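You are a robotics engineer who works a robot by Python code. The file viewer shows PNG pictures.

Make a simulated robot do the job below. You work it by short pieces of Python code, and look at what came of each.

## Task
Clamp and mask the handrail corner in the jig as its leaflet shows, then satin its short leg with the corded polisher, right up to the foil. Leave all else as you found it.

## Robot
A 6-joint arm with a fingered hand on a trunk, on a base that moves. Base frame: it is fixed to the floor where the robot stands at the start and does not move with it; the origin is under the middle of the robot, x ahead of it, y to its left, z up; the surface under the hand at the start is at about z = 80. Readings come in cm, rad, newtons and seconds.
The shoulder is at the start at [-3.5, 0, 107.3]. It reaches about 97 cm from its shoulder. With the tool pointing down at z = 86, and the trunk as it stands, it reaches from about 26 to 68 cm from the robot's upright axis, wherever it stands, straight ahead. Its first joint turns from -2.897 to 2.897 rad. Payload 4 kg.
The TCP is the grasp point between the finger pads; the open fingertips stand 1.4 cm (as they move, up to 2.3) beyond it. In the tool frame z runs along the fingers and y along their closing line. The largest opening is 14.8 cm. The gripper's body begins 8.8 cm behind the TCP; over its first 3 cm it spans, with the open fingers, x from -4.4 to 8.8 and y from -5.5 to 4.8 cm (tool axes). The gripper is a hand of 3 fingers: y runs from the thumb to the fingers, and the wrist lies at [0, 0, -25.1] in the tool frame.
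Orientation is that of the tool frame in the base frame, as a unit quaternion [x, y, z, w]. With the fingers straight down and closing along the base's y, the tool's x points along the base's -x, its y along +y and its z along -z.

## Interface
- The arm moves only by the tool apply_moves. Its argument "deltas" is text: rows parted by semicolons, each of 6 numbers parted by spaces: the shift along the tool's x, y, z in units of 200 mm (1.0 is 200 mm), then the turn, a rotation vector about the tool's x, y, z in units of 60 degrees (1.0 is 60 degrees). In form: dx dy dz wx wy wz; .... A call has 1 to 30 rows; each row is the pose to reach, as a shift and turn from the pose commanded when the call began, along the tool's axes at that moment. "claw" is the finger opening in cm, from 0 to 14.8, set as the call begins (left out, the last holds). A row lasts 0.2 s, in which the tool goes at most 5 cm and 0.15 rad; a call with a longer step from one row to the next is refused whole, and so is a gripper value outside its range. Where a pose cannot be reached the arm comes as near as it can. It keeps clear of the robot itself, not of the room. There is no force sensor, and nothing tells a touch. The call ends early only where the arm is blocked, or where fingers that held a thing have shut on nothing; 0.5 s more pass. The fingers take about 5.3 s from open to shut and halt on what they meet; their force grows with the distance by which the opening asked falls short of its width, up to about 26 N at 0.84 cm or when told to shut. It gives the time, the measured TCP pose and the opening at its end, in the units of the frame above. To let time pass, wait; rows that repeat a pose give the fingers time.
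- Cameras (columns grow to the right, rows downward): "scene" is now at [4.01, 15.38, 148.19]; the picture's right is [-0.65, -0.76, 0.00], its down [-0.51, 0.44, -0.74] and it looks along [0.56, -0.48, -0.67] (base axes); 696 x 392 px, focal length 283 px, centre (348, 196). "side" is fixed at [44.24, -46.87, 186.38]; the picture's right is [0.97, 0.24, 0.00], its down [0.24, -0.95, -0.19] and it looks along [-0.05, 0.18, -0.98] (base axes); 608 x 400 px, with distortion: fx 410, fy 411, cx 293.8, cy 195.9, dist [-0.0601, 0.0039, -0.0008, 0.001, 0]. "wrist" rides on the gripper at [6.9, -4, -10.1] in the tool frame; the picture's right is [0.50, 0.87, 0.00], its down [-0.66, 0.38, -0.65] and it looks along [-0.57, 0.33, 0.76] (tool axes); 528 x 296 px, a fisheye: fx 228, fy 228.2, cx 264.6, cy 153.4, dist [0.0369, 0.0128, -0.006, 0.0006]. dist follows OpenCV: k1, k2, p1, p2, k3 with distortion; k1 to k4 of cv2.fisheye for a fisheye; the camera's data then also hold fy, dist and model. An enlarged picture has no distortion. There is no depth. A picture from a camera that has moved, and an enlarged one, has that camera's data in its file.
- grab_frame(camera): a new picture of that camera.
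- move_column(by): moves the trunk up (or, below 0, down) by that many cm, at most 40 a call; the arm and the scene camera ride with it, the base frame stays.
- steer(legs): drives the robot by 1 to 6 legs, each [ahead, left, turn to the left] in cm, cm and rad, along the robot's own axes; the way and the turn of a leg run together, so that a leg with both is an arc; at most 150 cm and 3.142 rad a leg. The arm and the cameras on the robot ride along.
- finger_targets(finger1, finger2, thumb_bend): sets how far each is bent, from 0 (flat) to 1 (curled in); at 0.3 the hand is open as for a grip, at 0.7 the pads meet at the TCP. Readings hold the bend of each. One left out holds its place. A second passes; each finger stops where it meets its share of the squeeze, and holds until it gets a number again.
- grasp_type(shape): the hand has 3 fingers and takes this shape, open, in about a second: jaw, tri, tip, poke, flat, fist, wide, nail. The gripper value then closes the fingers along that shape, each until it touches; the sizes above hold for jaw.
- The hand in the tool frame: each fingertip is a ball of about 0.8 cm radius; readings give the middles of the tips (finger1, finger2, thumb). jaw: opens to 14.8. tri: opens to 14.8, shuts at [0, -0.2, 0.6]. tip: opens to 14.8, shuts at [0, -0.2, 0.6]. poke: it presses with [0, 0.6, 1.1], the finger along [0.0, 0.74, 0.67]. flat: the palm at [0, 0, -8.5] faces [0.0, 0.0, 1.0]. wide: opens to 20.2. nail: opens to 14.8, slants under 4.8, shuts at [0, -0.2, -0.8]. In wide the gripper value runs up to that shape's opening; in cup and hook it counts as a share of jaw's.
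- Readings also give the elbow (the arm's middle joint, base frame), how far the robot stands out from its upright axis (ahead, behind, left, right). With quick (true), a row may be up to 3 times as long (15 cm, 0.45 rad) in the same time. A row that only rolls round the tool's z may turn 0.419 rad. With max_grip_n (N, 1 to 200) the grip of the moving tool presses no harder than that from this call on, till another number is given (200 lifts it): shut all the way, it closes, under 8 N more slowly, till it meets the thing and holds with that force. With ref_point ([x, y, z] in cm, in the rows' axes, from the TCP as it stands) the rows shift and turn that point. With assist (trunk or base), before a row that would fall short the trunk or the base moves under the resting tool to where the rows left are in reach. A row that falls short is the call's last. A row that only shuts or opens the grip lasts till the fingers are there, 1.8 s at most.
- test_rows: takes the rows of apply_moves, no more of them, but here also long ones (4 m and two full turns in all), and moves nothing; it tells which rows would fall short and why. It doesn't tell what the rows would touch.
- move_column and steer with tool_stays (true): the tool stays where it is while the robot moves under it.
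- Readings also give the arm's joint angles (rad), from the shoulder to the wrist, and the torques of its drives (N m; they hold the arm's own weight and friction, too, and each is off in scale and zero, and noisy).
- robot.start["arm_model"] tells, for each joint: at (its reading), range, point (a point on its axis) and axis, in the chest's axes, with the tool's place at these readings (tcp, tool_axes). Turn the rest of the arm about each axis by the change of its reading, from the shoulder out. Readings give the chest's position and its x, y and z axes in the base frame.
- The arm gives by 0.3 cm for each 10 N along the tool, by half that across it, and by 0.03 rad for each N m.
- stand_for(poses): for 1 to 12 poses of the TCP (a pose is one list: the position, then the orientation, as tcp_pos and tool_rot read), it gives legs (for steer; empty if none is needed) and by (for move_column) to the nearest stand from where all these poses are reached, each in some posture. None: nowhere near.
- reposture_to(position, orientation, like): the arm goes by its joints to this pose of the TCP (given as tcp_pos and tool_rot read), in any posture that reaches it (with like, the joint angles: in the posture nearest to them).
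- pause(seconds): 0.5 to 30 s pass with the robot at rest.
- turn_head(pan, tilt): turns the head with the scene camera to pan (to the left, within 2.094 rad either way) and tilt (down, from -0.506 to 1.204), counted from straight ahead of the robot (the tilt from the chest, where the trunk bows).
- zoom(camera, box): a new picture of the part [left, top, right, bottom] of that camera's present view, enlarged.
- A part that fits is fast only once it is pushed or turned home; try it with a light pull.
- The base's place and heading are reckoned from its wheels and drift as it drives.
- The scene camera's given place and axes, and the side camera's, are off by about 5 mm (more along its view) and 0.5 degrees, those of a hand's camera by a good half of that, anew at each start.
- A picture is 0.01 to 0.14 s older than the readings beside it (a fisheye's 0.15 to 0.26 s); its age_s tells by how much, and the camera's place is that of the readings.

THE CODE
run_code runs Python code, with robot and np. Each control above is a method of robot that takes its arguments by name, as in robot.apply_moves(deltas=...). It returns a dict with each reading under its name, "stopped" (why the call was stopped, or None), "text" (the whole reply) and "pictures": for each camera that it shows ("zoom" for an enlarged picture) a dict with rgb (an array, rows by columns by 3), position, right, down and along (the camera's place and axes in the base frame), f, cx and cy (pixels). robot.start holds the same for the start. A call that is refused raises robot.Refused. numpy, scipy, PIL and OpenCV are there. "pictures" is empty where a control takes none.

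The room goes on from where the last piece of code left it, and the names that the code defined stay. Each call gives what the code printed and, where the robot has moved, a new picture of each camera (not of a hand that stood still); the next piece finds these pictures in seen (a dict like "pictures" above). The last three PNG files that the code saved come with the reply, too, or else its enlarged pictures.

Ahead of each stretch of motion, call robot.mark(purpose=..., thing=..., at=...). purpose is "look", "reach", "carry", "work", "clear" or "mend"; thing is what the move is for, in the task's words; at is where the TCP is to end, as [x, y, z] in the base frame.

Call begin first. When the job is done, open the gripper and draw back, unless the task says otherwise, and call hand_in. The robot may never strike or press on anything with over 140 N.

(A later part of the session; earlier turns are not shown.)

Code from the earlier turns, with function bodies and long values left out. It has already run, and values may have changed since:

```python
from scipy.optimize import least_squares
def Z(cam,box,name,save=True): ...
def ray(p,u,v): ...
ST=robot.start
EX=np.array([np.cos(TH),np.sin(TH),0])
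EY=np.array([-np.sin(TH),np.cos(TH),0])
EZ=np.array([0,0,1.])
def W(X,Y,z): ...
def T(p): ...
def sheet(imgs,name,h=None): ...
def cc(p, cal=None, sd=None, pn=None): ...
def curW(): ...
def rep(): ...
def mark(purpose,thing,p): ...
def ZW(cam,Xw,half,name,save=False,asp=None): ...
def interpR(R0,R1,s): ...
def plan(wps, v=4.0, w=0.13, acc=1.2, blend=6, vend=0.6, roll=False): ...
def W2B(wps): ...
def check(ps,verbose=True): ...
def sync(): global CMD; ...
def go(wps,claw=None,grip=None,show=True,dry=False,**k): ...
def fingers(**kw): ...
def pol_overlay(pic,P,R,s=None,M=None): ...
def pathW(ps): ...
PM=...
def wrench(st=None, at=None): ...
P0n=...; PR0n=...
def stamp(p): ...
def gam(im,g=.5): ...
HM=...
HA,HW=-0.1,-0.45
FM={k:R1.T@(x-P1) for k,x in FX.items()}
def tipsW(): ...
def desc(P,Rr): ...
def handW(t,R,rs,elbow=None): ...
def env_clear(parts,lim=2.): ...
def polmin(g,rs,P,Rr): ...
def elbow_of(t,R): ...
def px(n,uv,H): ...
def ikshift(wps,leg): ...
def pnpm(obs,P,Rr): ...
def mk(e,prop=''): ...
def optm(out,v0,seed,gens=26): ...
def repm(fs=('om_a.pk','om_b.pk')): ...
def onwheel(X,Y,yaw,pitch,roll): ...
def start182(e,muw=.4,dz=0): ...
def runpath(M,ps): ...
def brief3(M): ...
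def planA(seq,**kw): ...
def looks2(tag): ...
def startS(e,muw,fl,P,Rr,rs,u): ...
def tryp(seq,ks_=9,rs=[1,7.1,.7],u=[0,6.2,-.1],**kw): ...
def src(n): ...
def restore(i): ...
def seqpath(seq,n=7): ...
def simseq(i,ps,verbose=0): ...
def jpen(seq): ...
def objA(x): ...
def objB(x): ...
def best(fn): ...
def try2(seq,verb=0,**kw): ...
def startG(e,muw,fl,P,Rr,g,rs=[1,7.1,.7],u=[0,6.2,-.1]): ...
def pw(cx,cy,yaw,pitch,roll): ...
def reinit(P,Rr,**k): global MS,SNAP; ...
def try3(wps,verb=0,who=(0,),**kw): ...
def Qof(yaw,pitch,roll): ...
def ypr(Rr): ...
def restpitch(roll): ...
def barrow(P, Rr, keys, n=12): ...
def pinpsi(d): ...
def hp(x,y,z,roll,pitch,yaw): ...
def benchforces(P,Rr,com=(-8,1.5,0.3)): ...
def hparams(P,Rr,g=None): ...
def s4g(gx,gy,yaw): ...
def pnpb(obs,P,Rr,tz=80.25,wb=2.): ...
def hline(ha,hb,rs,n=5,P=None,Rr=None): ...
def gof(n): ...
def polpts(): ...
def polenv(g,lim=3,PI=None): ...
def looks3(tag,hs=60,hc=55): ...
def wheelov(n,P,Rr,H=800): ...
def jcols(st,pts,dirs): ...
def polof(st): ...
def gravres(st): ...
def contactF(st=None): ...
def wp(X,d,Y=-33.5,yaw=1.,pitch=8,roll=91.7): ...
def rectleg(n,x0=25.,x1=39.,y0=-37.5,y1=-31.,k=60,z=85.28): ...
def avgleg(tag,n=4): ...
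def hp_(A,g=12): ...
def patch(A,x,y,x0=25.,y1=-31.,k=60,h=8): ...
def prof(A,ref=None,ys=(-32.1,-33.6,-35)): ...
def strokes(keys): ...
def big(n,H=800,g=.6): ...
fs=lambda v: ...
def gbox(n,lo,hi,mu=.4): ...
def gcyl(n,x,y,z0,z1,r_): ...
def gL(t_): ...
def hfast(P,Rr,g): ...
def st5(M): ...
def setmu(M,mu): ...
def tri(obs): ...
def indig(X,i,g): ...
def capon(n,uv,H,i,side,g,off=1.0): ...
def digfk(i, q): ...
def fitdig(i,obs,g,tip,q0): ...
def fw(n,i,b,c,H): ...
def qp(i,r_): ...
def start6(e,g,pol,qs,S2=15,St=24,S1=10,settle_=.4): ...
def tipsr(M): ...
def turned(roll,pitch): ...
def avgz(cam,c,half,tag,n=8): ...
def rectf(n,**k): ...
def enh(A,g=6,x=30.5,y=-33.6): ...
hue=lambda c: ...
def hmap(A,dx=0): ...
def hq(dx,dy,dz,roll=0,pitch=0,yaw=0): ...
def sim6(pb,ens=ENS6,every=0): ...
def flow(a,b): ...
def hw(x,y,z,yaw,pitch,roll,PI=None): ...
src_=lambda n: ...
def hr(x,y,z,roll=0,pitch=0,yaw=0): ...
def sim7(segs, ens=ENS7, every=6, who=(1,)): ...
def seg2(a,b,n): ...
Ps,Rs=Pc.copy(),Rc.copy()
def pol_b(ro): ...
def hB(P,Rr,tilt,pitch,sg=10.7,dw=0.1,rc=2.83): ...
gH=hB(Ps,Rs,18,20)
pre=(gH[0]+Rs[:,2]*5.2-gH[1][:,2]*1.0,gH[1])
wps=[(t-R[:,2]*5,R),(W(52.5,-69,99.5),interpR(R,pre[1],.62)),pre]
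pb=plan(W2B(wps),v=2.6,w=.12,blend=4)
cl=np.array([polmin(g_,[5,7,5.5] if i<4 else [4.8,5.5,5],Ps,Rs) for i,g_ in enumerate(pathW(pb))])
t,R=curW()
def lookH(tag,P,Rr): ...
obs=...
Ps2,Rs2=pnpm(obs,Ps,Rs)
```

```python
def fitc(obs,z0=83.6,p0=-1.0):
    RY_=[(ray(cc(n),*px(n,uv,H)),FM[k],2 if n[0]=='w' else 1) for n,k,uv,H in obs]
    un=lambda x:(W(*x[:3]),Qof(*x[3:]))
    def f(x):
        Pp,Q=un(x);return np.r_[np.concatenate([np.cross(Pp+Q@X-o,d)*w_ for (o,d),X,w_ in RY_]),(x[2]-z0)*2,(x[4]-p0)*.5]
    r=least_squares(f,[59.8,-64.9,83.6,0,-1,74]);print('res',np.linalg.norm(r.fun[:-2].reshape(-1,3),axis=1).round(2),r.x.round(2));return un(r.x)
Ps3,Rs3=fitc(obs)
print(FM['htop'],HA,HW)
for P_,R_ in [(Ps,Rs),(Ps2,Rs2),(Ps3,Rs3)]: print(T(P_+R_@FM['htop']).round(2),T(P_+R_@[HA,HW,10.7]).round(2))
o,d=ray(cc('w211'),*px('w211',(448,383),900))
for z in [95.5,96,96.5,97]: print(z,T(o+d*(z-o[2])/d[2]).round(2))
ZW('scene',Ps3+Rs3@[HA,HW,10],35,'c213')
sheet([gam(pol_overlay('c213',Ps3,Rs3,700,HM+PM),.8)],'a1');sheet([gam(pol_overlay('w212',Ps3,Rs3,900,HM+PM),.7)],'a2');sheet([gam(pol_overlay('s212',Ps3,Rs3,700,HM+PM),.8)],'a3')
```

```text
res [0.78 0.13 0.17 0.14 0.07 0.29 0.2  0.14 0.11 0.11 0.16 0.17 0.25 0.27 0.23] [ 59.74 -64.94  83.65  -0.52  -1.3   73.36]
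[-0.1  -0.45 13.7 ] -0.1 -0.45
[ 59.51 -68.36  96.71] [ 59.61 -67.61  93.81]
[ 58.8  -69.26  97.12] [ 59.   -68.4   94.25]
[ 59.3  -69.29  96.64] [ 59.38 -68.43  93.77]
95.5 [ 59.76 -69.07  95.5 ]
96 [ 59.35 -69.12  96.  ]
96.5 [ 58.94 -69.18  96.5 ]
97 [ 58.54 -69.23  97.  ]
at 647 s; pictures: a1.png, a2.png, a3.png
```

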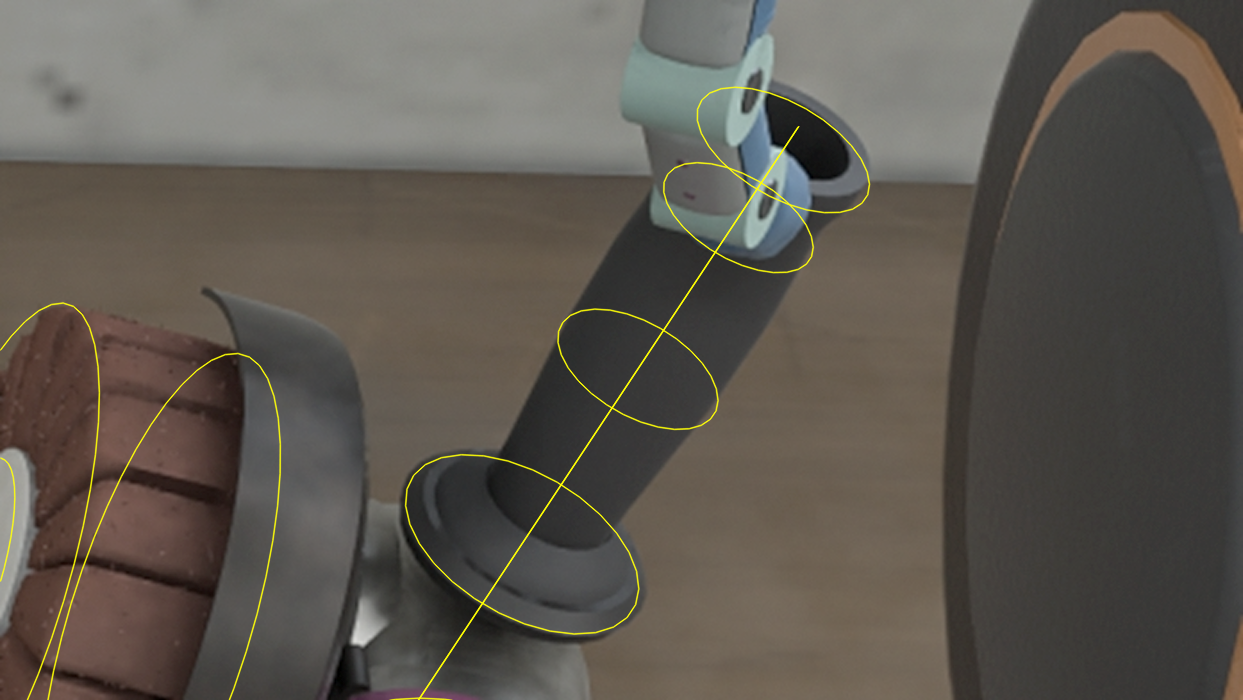

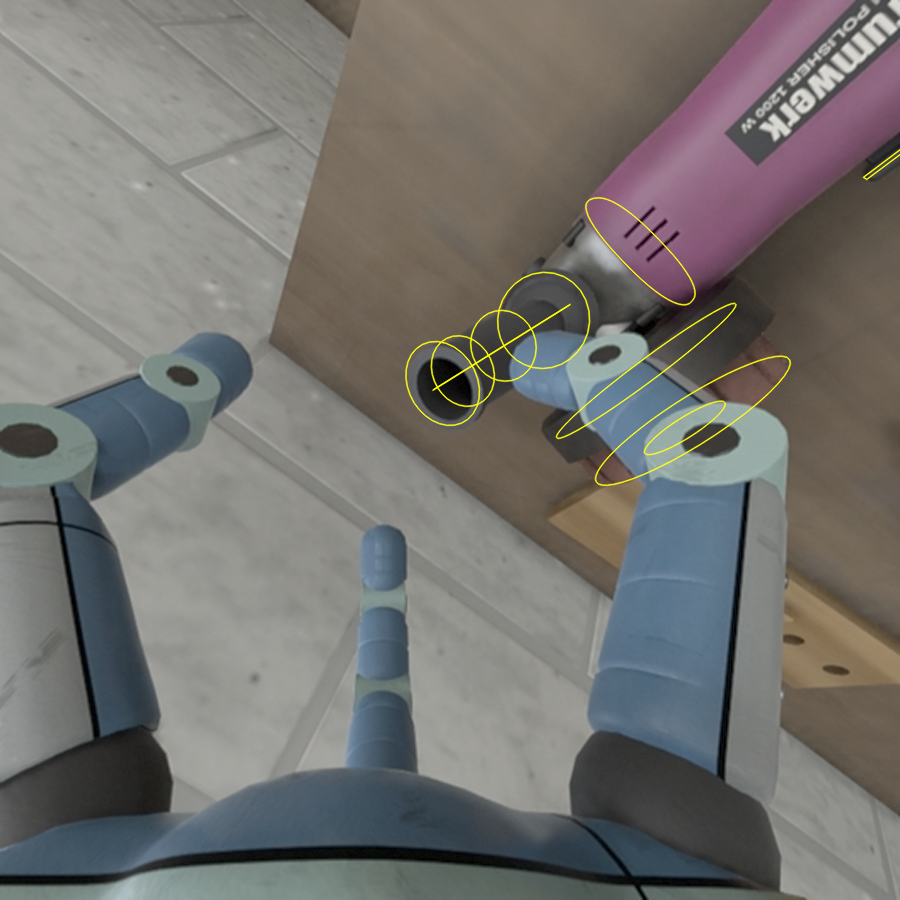

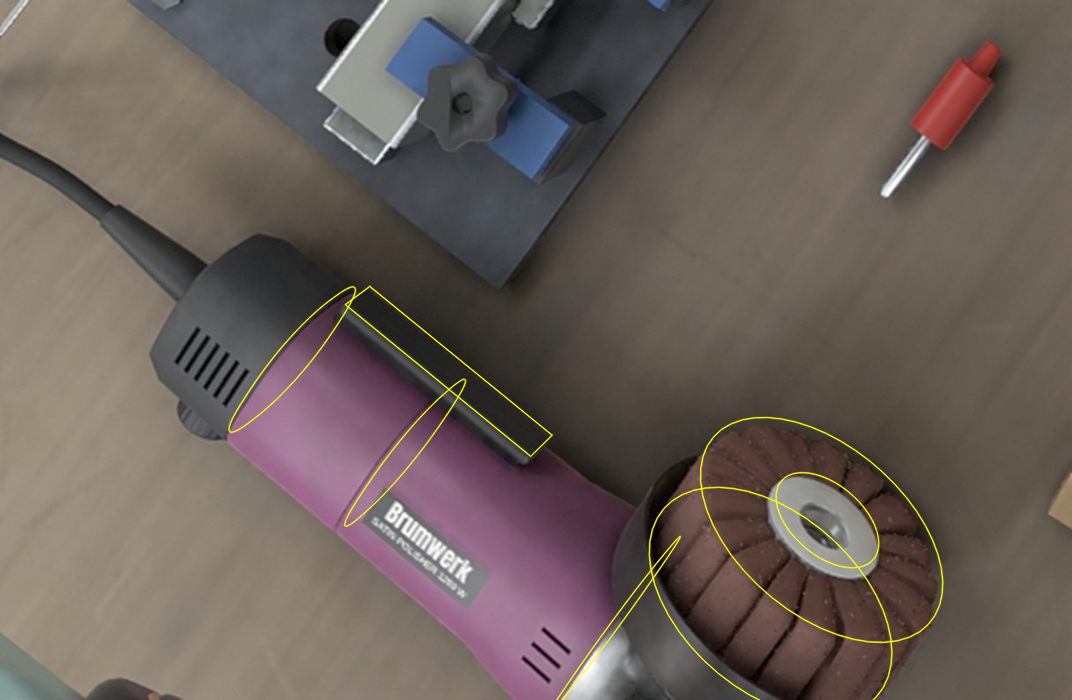

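```python
Ps=Ps3-EX*0.2+EY*0.05;Rs=Rs3;ys,ps_,rs_=ypr(Rs);hs=T(Ps);print(hs,ys,ps_,rs_)
gH=hB(Ps,Rs,18,20);print(T(gH[0]).round(2),T(curW()[0]).round(2))
ros=[65,55,45,35,25,15,5,-1]
path=[hB(*pol_b(ro),18-28*(rs_-ro)/(rs_+4.4),20) for ro in ros]
print(ikshift([gH]+path,[0,0,0]))
t0,R0=curW()
for f in np.linspace(0,1,6):
    g=(t0*(1-f)+gH[0]*f,interpR(R0,gH[1],f));print(f,polmin(g,[5,5,5],Ps,Rs).round(2))
for ro,g in zip(ros,path):
    P_,R_=pol_b(ro);rs3=[2.83,2.83,6.3]
    print(ro,T(g[0]).round(1),polmin(g,rs3,P_,R_).round(2),env_clear(handW(*g,rs3,elbow_of(*g))),desc(P_,R_))
print(wrench(),ST['fingertips'])
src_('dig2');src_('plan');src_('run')
```

```text
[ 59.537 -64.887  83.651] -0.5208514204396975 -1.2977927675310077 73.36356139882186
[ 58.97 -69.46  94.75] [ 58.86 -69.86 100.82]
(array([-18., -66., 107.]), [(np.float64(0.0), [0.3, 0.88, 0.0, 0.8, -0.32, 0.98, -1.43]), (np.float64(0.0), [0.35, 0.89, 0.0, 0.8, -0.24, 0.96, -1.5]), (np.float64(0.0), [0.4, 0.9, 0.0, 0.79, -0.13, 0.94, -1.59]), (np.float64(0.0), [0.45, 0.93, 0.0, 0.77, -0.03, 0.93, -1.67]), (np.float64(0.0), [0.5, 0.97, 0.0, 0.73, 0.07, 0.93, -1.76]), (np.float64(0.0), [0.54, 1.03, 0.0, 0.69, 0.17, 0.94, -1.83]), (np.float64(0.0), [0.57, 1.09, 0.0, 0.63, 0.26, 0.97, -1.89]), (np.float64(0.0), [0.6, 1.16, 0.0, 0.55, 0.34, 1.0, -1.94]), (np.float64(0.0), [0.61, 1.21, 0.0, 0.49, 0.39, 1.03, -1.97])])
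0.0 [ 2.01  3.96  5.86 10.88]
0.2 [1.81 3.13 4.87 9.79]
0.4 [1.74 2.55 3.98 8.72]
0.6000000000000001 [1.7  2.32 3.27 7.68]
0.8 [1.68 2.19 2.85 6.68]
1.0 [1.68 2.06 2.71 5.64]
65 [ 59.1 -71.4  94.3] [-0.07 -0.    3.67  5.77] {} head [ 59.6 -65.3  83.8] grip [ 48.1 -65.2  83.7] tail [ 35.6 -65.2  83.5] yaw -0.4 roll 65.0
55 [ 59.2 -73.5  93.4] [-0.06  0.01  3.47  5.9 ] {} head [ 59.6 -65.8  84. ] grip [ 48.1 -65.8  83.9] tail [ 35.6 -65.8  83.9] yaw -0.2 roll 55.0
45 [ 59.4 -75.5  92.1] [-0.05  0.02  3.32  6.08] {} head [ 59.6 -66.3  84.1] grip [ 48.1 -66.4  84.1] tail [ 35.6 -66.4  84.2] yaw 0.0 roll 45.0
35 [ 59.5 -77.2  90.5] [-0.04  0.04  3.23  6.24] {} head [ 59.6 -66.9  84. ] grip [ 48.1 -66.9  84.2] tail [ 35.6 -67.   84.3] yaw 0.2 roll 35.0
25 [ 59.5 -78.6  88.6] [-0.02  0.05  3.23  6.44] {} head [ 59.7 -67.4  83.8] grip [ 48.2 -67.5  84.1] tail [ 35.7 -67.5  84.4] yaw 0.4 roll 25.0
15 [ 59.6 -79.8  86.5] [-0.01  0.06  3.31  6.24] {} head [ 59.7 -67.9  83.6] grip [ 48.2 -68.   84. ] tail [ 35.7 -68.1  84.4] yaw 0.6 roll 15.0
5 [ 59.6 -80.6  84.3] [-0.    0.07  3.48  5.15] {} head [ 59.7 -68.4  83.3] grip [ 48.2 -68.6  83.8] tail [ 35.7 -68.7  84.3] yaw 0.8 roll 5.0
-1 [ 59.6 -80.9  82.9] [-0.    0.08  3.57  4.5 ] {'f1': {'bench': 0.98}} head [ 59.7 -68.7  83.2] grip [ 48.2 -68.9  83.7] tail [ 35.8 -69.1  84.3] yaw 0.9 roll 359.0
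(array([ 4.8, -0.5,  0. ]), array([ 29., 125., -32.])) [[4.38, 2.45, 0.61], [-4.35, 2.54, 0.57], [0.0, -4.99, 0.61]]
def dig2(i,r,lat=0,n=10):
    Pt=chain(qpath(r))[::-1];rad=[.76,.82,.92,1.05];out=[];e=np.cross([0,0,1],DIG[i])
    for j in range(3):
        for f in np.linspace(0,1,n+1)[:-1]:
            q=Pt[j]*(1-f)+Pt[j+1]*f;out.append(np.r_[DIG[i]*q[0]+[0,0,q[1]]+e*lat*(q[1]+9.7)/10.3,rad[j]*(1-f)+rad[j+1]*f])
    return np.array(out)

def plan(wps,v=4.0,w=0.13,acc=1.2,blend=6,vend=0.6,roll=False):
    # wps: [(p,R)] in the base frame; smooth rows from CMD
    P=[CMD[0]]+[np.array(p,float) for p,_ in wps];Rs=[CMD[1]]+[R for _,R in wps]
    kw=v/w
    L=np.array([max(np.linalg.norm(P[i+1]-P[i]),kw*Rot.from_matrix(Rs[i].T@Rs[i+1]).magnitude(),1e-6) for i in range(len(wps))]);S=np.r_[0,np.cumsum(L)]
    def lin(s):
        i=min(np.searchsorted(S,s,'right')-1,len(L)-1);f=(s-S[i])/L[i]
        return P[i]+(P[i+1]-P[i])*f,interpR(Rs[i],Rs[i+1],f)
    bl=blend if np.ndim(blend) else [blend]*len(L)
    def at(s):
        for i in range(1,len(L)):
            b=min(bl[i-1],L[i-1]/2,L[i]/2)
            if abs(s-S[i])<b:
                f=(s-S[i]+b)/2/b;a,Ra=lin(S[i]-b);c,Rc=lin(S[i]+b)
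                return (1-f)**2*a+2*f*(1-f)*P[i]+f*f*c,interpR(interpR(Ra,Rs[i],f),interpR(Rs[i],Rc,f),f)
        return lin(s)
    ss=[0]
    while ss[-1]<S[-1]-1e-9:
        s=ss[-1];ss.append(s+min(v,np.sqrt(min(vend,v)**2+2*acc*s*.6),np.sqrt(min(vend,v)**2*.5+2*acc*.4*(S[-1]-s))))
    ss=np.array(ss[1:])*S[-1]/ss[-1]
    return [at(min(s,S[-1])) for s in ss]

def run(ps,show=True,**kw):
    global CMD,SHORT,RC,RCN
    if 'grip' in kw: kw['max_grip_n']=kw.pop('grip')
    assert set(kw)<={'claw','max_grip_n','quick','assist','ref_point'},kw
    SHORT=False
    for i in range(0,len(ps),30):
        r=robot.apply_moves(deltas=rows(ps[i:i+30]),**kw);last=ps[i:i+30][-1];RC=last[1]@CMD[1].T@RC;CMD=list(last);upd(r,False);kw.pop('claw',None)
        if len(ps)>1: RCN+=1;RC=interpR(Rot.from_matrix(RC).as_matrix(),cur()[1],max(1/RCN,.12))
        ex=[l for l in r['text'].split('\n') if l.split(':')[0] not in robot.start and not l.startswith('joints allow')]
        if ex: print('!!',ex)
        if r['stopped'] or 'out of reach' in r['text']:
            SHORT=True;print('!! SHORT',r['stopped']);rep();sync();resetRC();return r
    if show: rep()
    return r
at 647 s; pictures: none, as the robot has not moved
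```

```python
mark('reach','side handle of the corded polisher',gH[0])
go([gH],v=2.0,vend=.4)
print(wrench(),T(tipsW()[0]).round(1),T(tipsW()[1]).round(1))
lookH('214',Ps,Rs)
```

```text
rows 6 max err 0.00 qmin [ 0.301  0.874  0.     0.648 -0.323  0.98  -1.426] qmax [ 0.301  0.883  0.     0.796 -0.315  1.149 -1.419] qend [ 0.301  0.883  0.     0.796 -0.323  0.98  -1.426]
t 648.8 stopped None | TCP(table) [ 59.028 -69.593  94.82 ] head 89.7 z-axis [ 0.341 -0.296 -0.892] meas-cmd [ 0.061 -0.135  0.066] rot err [ 0.003 -0.001 -0.005] w 8.47
  tips [[4.38, 2.45, 0.61], [-4.35, 2.54, 0.57], [0.0, -4.99, 0.61]] bend [0.47, 0.47, 0.47]
  q [0.302, 0.887, 0.0, 0.791, -0.326, 0.983, -1.429] tq [2.54, -25.66, -1.38, -6.37, -0.15, -0.19, -0.08] chest [-43.32, -54.27, 107.77] base [-36.53, -54.23, -0.02]
(array([ 1.8, -0.2, -0.1]), array([ 16.,  51., -16.])) [ 55.1 -67.9  92.1] [ 63.3 -66.9  94.9]
at 649 s; pictures: scene, wrist, side, a1.png, a2.png, a3.png
```

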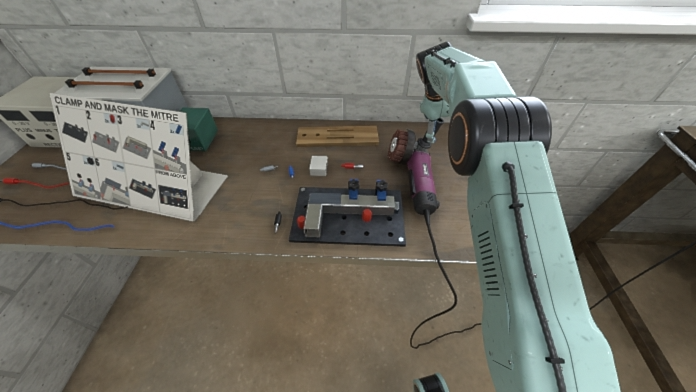

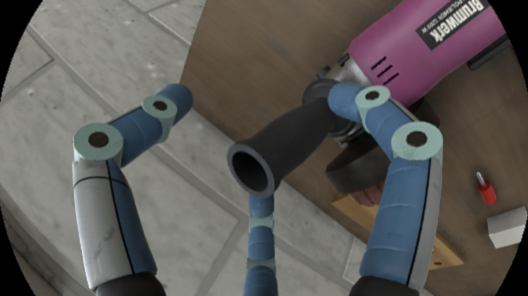

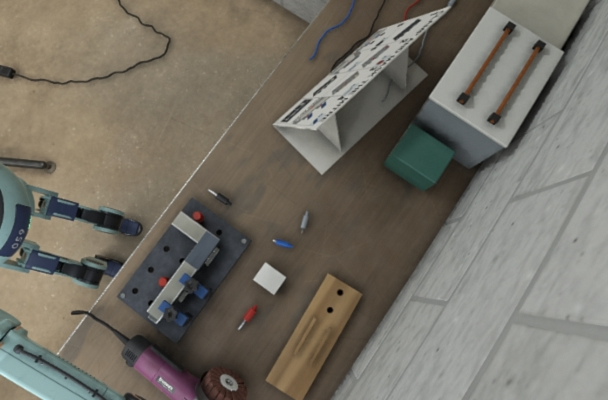

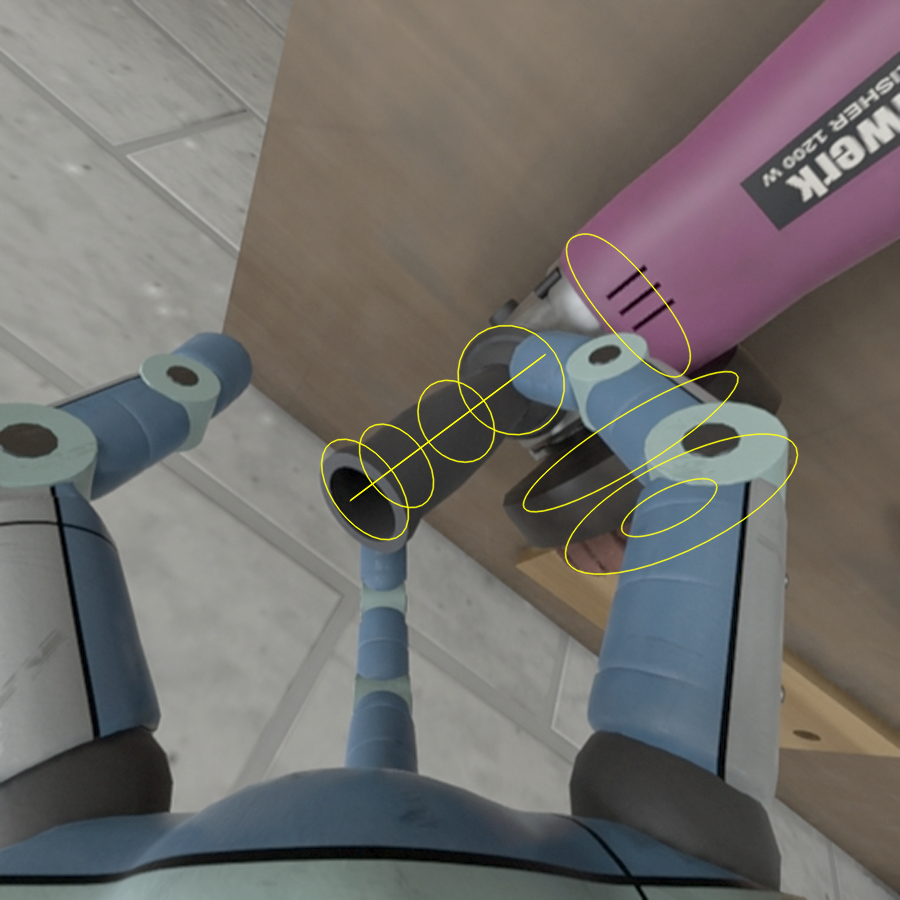

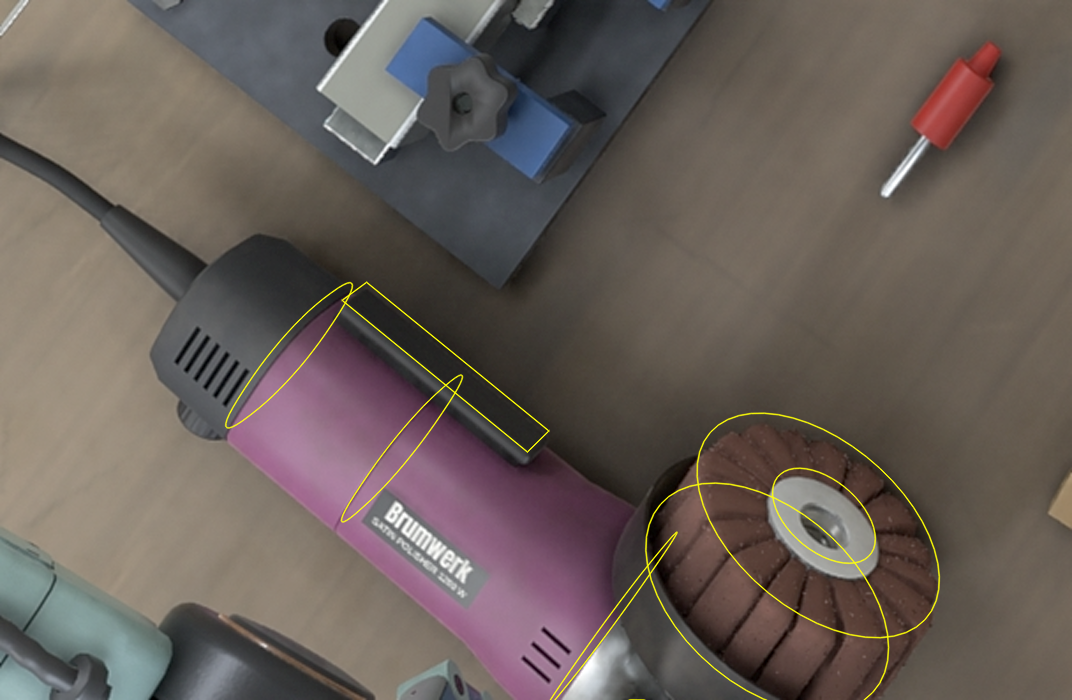

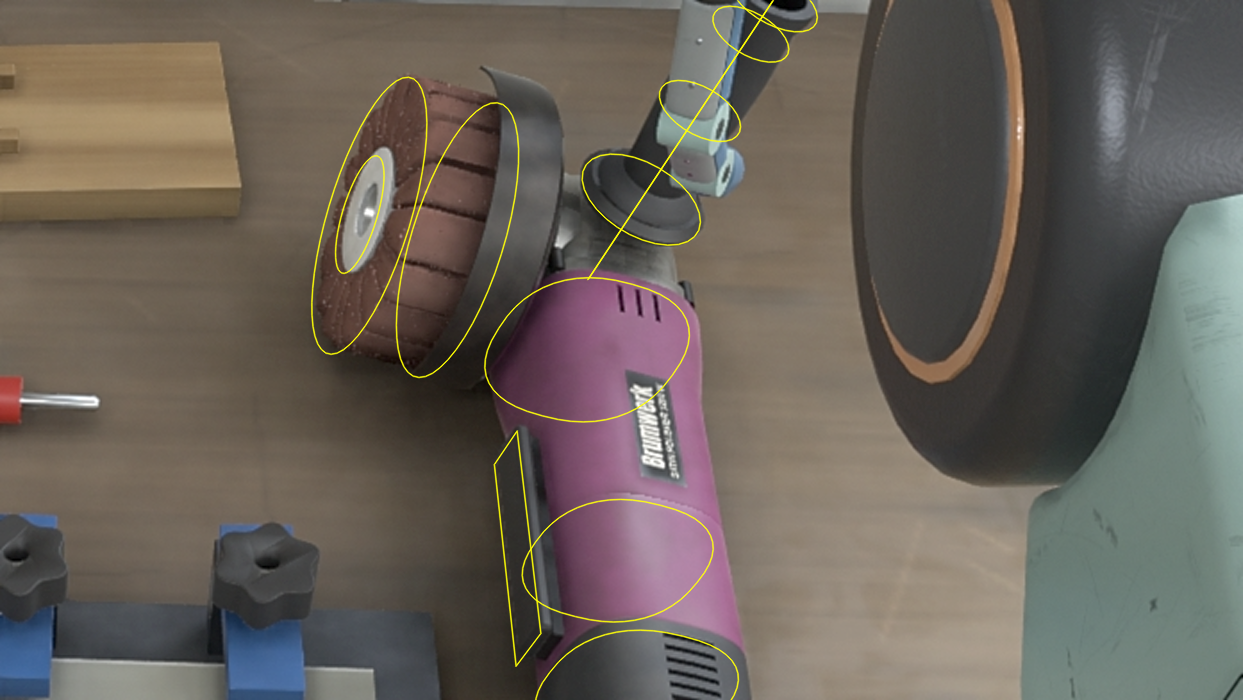

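```python
fingers(finger1=.66,finger2=.66,thumb_bend=.4)
rep();print(wrench())
lookH('215',Ps,Rs)
```

```text
t 650.0 stopped None | TCP(table) [ 58.955 -69.374  94.73 ] head 89.8 z-axis [ 0.339 -0.294 -0.894] meas-cmd [-0.013  0.083 -0.024] rot err [ 0.001  0.    -0.007] w 6.22
  tips [[2.31, 1.14, 0.99], [-2.03, 0.91, 0.92], [0.02, -6.26, 0.59]] bend [0.6, 0.62, 0.42]
  q [0.3, 0.887, 0.0, 0.791, -0.325, 0.983, -1.429] tq [4.37, -26.46, -1.49, -8.01, -0.76, -0.41, -0.05] chest [-43.31, -54.24, 107.77] base [-36.53, -54.23, -0.02]
t 650.0 stopped None | TCP(table) [ 58.955 -69.374  94.73 ] head 89.8 z-axis [ 0.339 -0.294 -0.894] meas-cmd [-0.013  0.083 -0.024] rot err [ 0.001  0.    -0.007] w 6.22
  tips [[2.31, 1.14, 0.99], [-2.03, 0.91, 0.92], [0.02, -6.26, 0.59]] bend [0.6, 0.62, 0.42]
  q [0.3, 0.887, 0.0, 0.791, -0.325, 0.983, -1.429] tq [4.37, -26.46, -1.49, -8.01, -0.76, -0.41, -0.05] chest [-43.31, -54.24, 107.77] base [-36.53, -54.23, -0.02]
(array([-8.5,  1.5, -2.3]), array([  26., -160.,   61.]))
at 650 s; pictures: scene, wrist, side, a1.png, a2.png, a3.png
```

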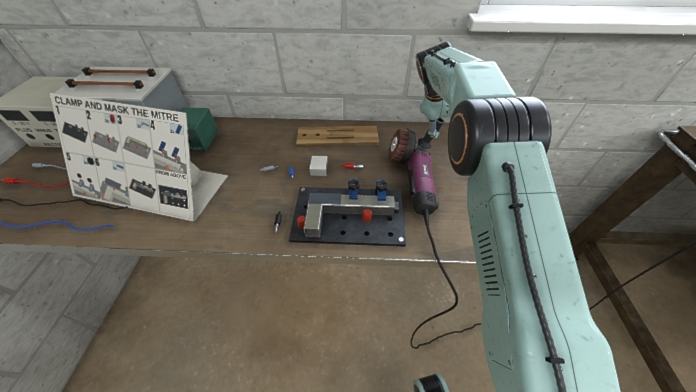

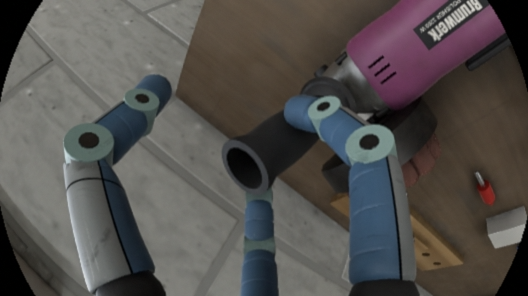

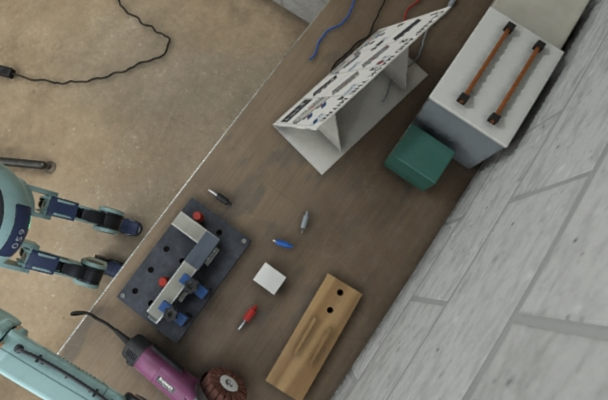

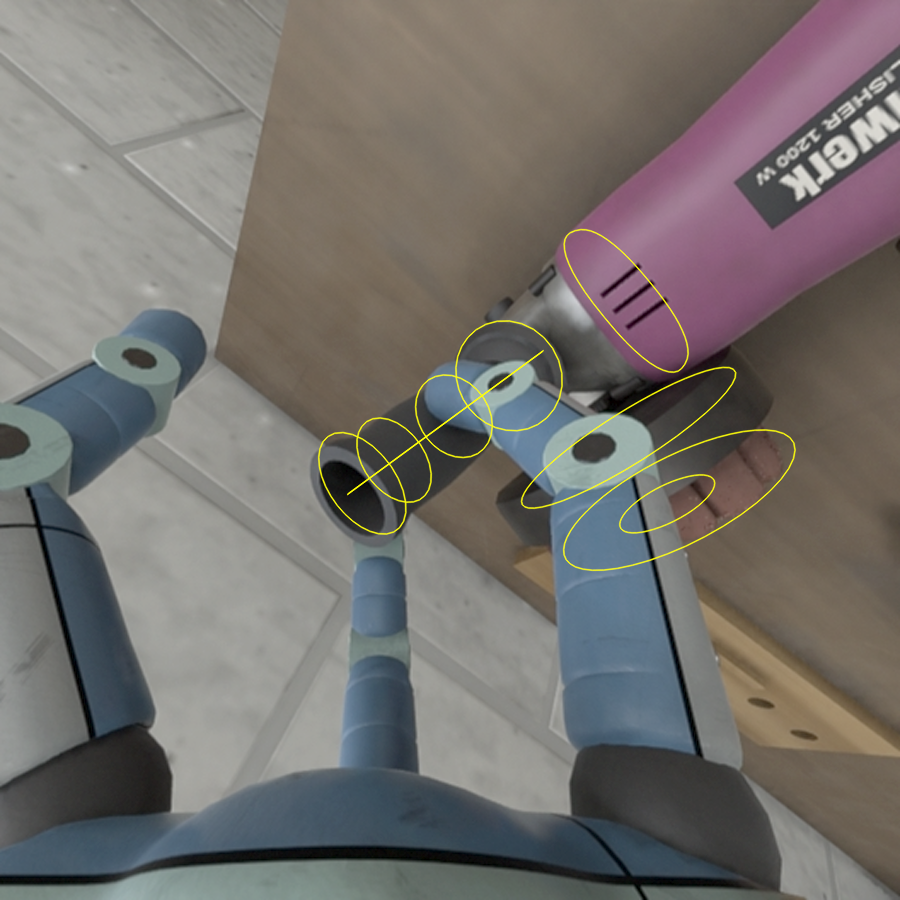

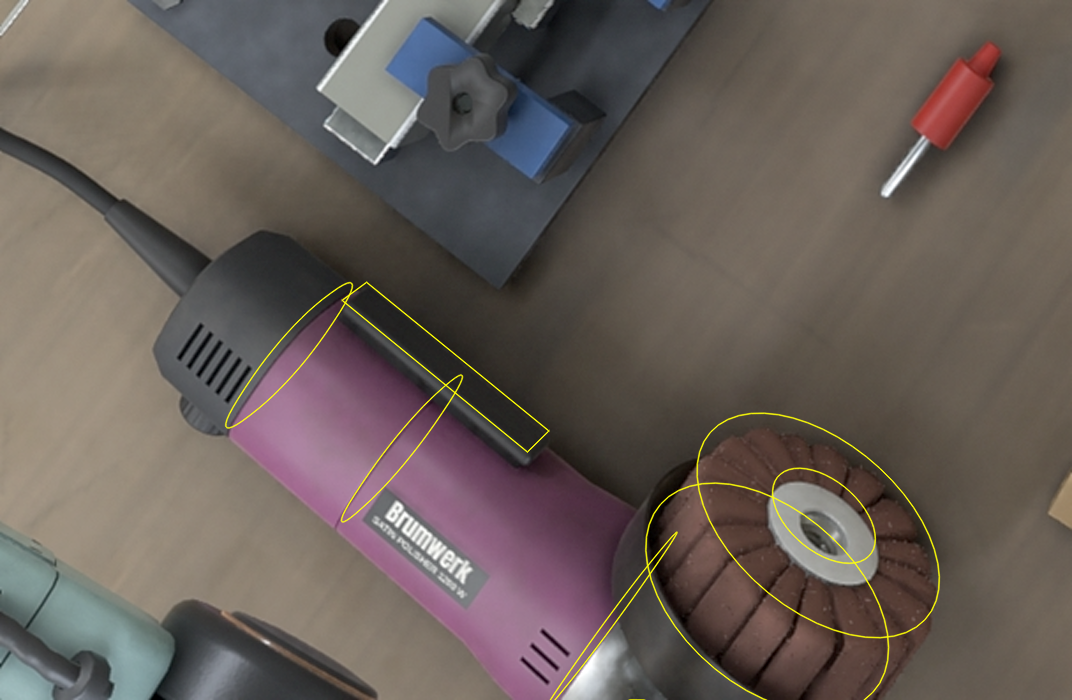

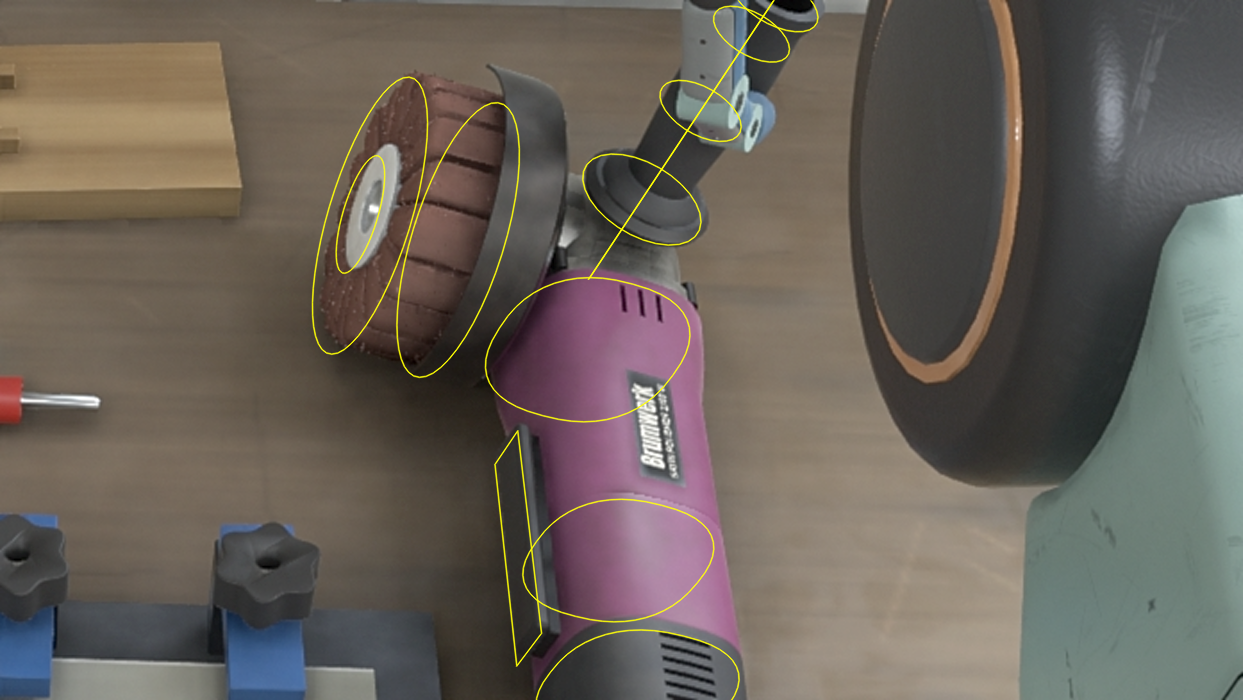

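```python
def gro(ro,dz=0,dy=0,dx=0,pitch=20):
    g=hB(*pol_b(ro),18-28*(rs_-ro)/(rs_+4.4),pitch);return g[0]+EZ*dz+EY*dy+EX*dx,g[1]
wp=[gro(65,-.2),gro(55,-.3),gro(45,-.3),gro(38,-.3)]
mark('carry','corded polisher, rolled onto its back as found',wp[-1][0])
go(wp,v=1.0,vend=.3,blend=1)
print(wrench())
lookH('216',*pol_b(38))
```

```text
rows 10 max err 0.00 qmin [ 0.309  0.884  0.     0.744 -0.31   0.924 -1.733] qmax [ 0.485  0.964  0.     0.8    0.045  0.976 -1.437] qend [ 0.485  0.964  0.     0.744  0.045  0.925 -1.733]
t 652.9 stopped None | TCP(table) [ 59.361 -76.713  90.86 ] head 90.5 z-axis [ 0.346 -0.088 -0.934] meas-cmd [-0.07  -0.001  0.147] rot err [ 0.003 -0.004 -0.007] w 6.19
  tips [[2.15, 0.98, 0.92], [-1.84, 0.53, 0.81], [0.02, -6.26, 0.59]] bend [0.6, 0.63, 0.42]
  q [0.483, 0.956, 0.0, 0.757, 0.042, 0.916, -1.737] tq [4.84, -25.05, -1.25, -7.18, -0.01, -0.95, -0.1] chest [-43.35, -54.25, 107.77] base [-36.53, -54.24, -0.02]
(array([-7.9,  3.3,  1. ]), array([ -53., -102.,  -18.]))
at 653 s; pictures: scene, wrist, side, a1.png, a2.png, a3.png
```

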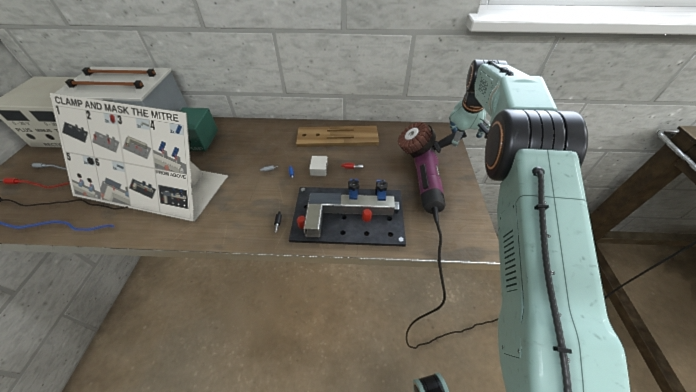

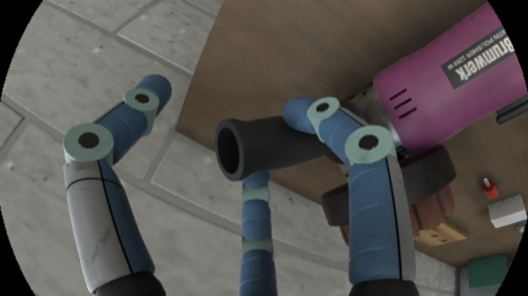

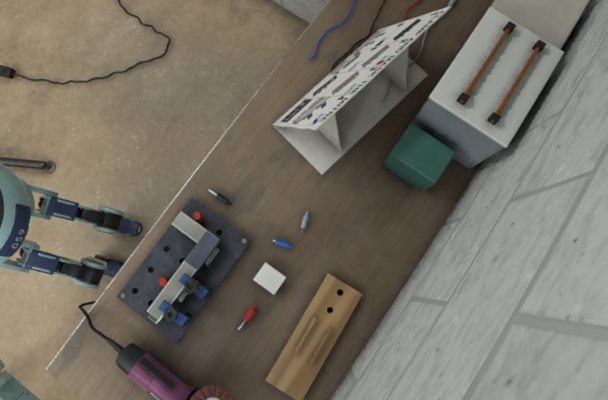

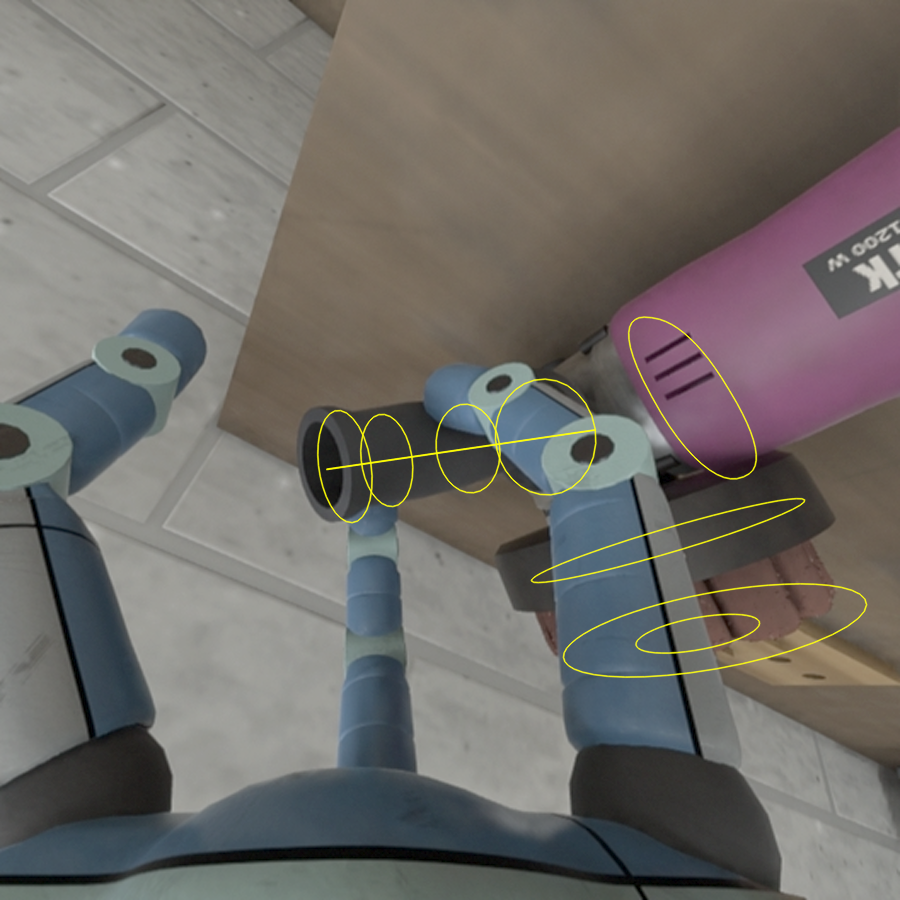

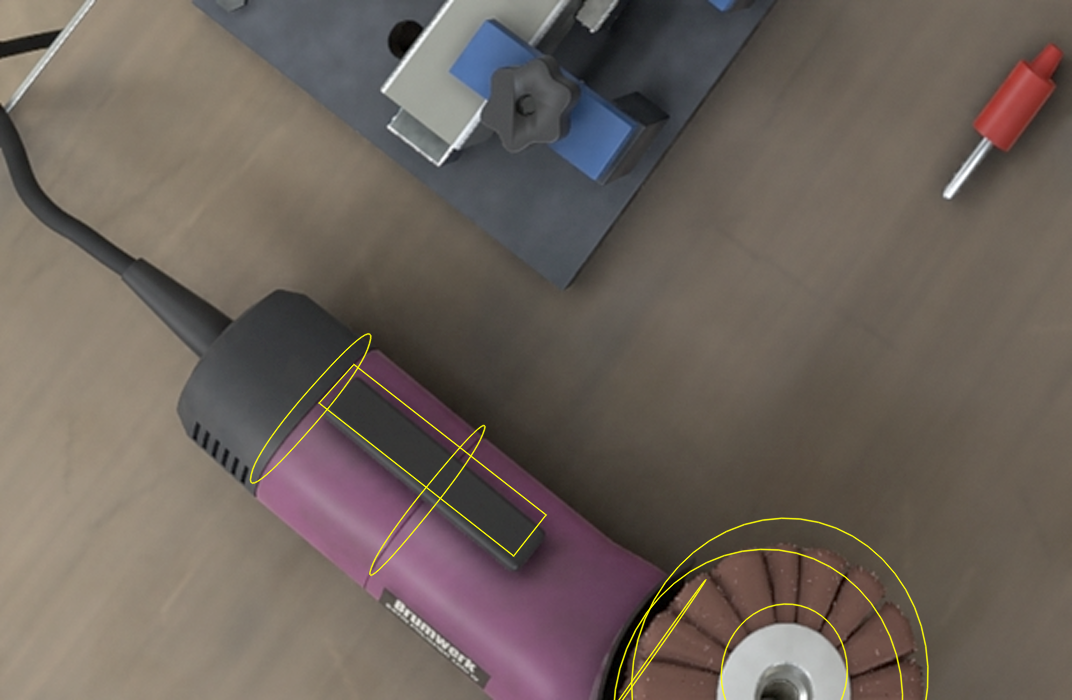

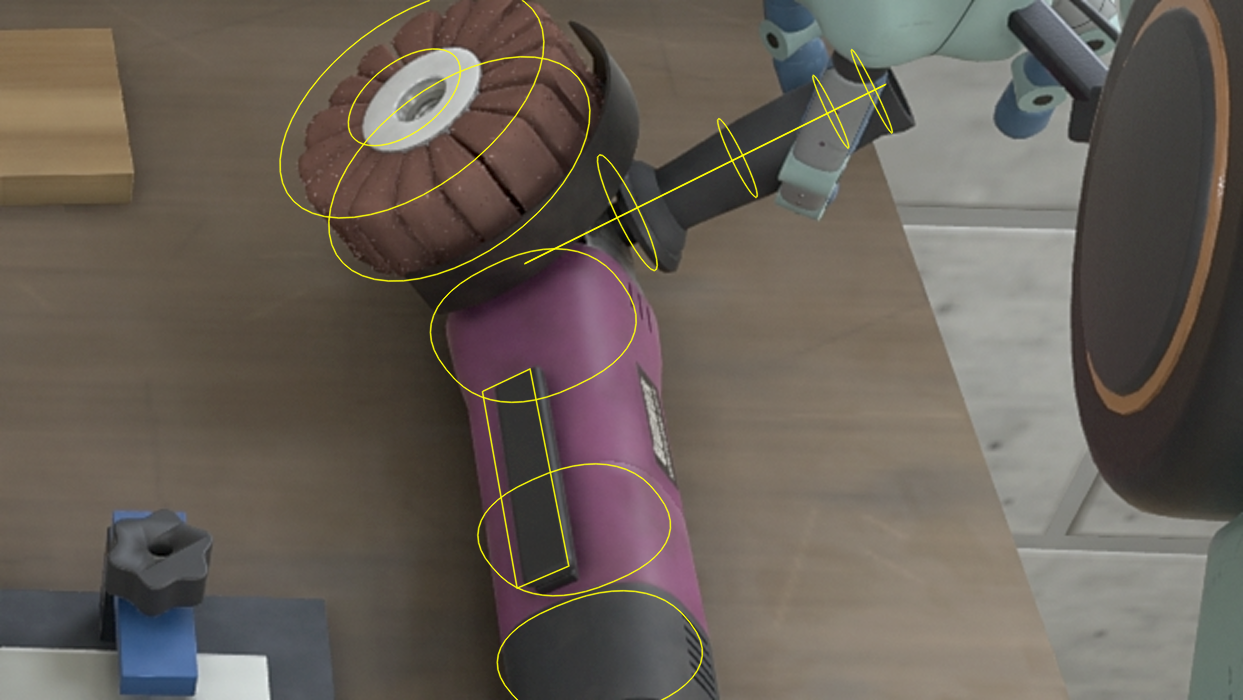

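```python
print({k:np.round(v,2).tolist() for k,v in FM.items()})
obs=[('w216','htop',(321,463),900),('w216','LfS',(803,263),900),('w216','LfB',(839,319),900),('w216','v2f',(655,379),900),('w216','v2r',(701,353),900),
('c216','hub',(422,99),700),('s216','hub',(781,686),700),('s216','LrB',(385,589),700) if 'LrB' in FM else None,('s216','LfB',(490,678),700)]
obs=[o for o in obs if o]
Pm,Rm=pnpm(obs,*pol_b(38));print(desc(Pm,Rm),ypr(Rm))
print(((tipsW()-Pm)@Rm).round(2))
sheet([gam(pol_overlay('w216',Pm,Rm,900,HM+PM),.7)],'a1');sheet([gam(pol_overlay('s216',Pm,Rm,700,HM+PM),.8)],'a2');sheet([gam(pol_overlay('c216',Pm,Rm,700,HM+PM),.8)],'a3')
```

```text
{'LrB': [-14.23, 0.83, 3.16], 'LrS': [-14.22, -0.84, 3.2], 'LfB': [-9.09, 0.81, 3.14], 'LfS': [-9.06, -0.82, 3.2], 'Bfu': [-10.89, 3.11, 0.66], 'Bru': [-20.03, 3.04, 0.74], 'Pfu': [-10.68, 3.9, 0.81], 'Pfl': [-10.68, 4.01, -0.63], 'Pru': [-19.88, 3.89, 0.83], 'Prl': [-19.94, 3.88, -0.81], 'hub': [-0.1, 8.76, -0.04], 'v1f': [-4.96, 0.71, 3.43], 'v1r': [-6.33, 0.71, 3.4], 'v2f': [-4.96, -0.0, 3.45], 'v2r': [-6.33, -0.0, 3.39], 'v3f': [-4.96, -0.7, 3.51], 'v3r': [-6.32, -0.71, 3.41], 'r1a': [-21.12, 0.86, 3.08], 'r1b': [-21.11, -0.88, 3.07], 'r6a': [-23.64, 0.87, 3.06], 'r6b': [-23.63, -0.89, 3.03], 'Lm': [-11.6, 0.0, 3.17], 'dial': [-22.05, -3.85, 0.0], 'lock': [-0.15, -3.8, 0.0], 'htop': [-0.1, -0.45, 13.7]}
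res [0.11 0.16 0.1  0.04 0.07 0.14 0.05 0.19 0.22]
head [ 59.8 -67.3  83.9] grip [ 48.3 -67.2  84.1] tail [ 35.8 -67.1  84.4] yaw -0.4 roll 38.4 [-0.402  1.172 38.364]
[[-2.22 -1.24 10.01]
 [ 1.45 -0.14 11.2 ]
 [-0.27 -4.23 16.67]]
at 653 s; pictures: a1.png, a2.png, a3.png
```

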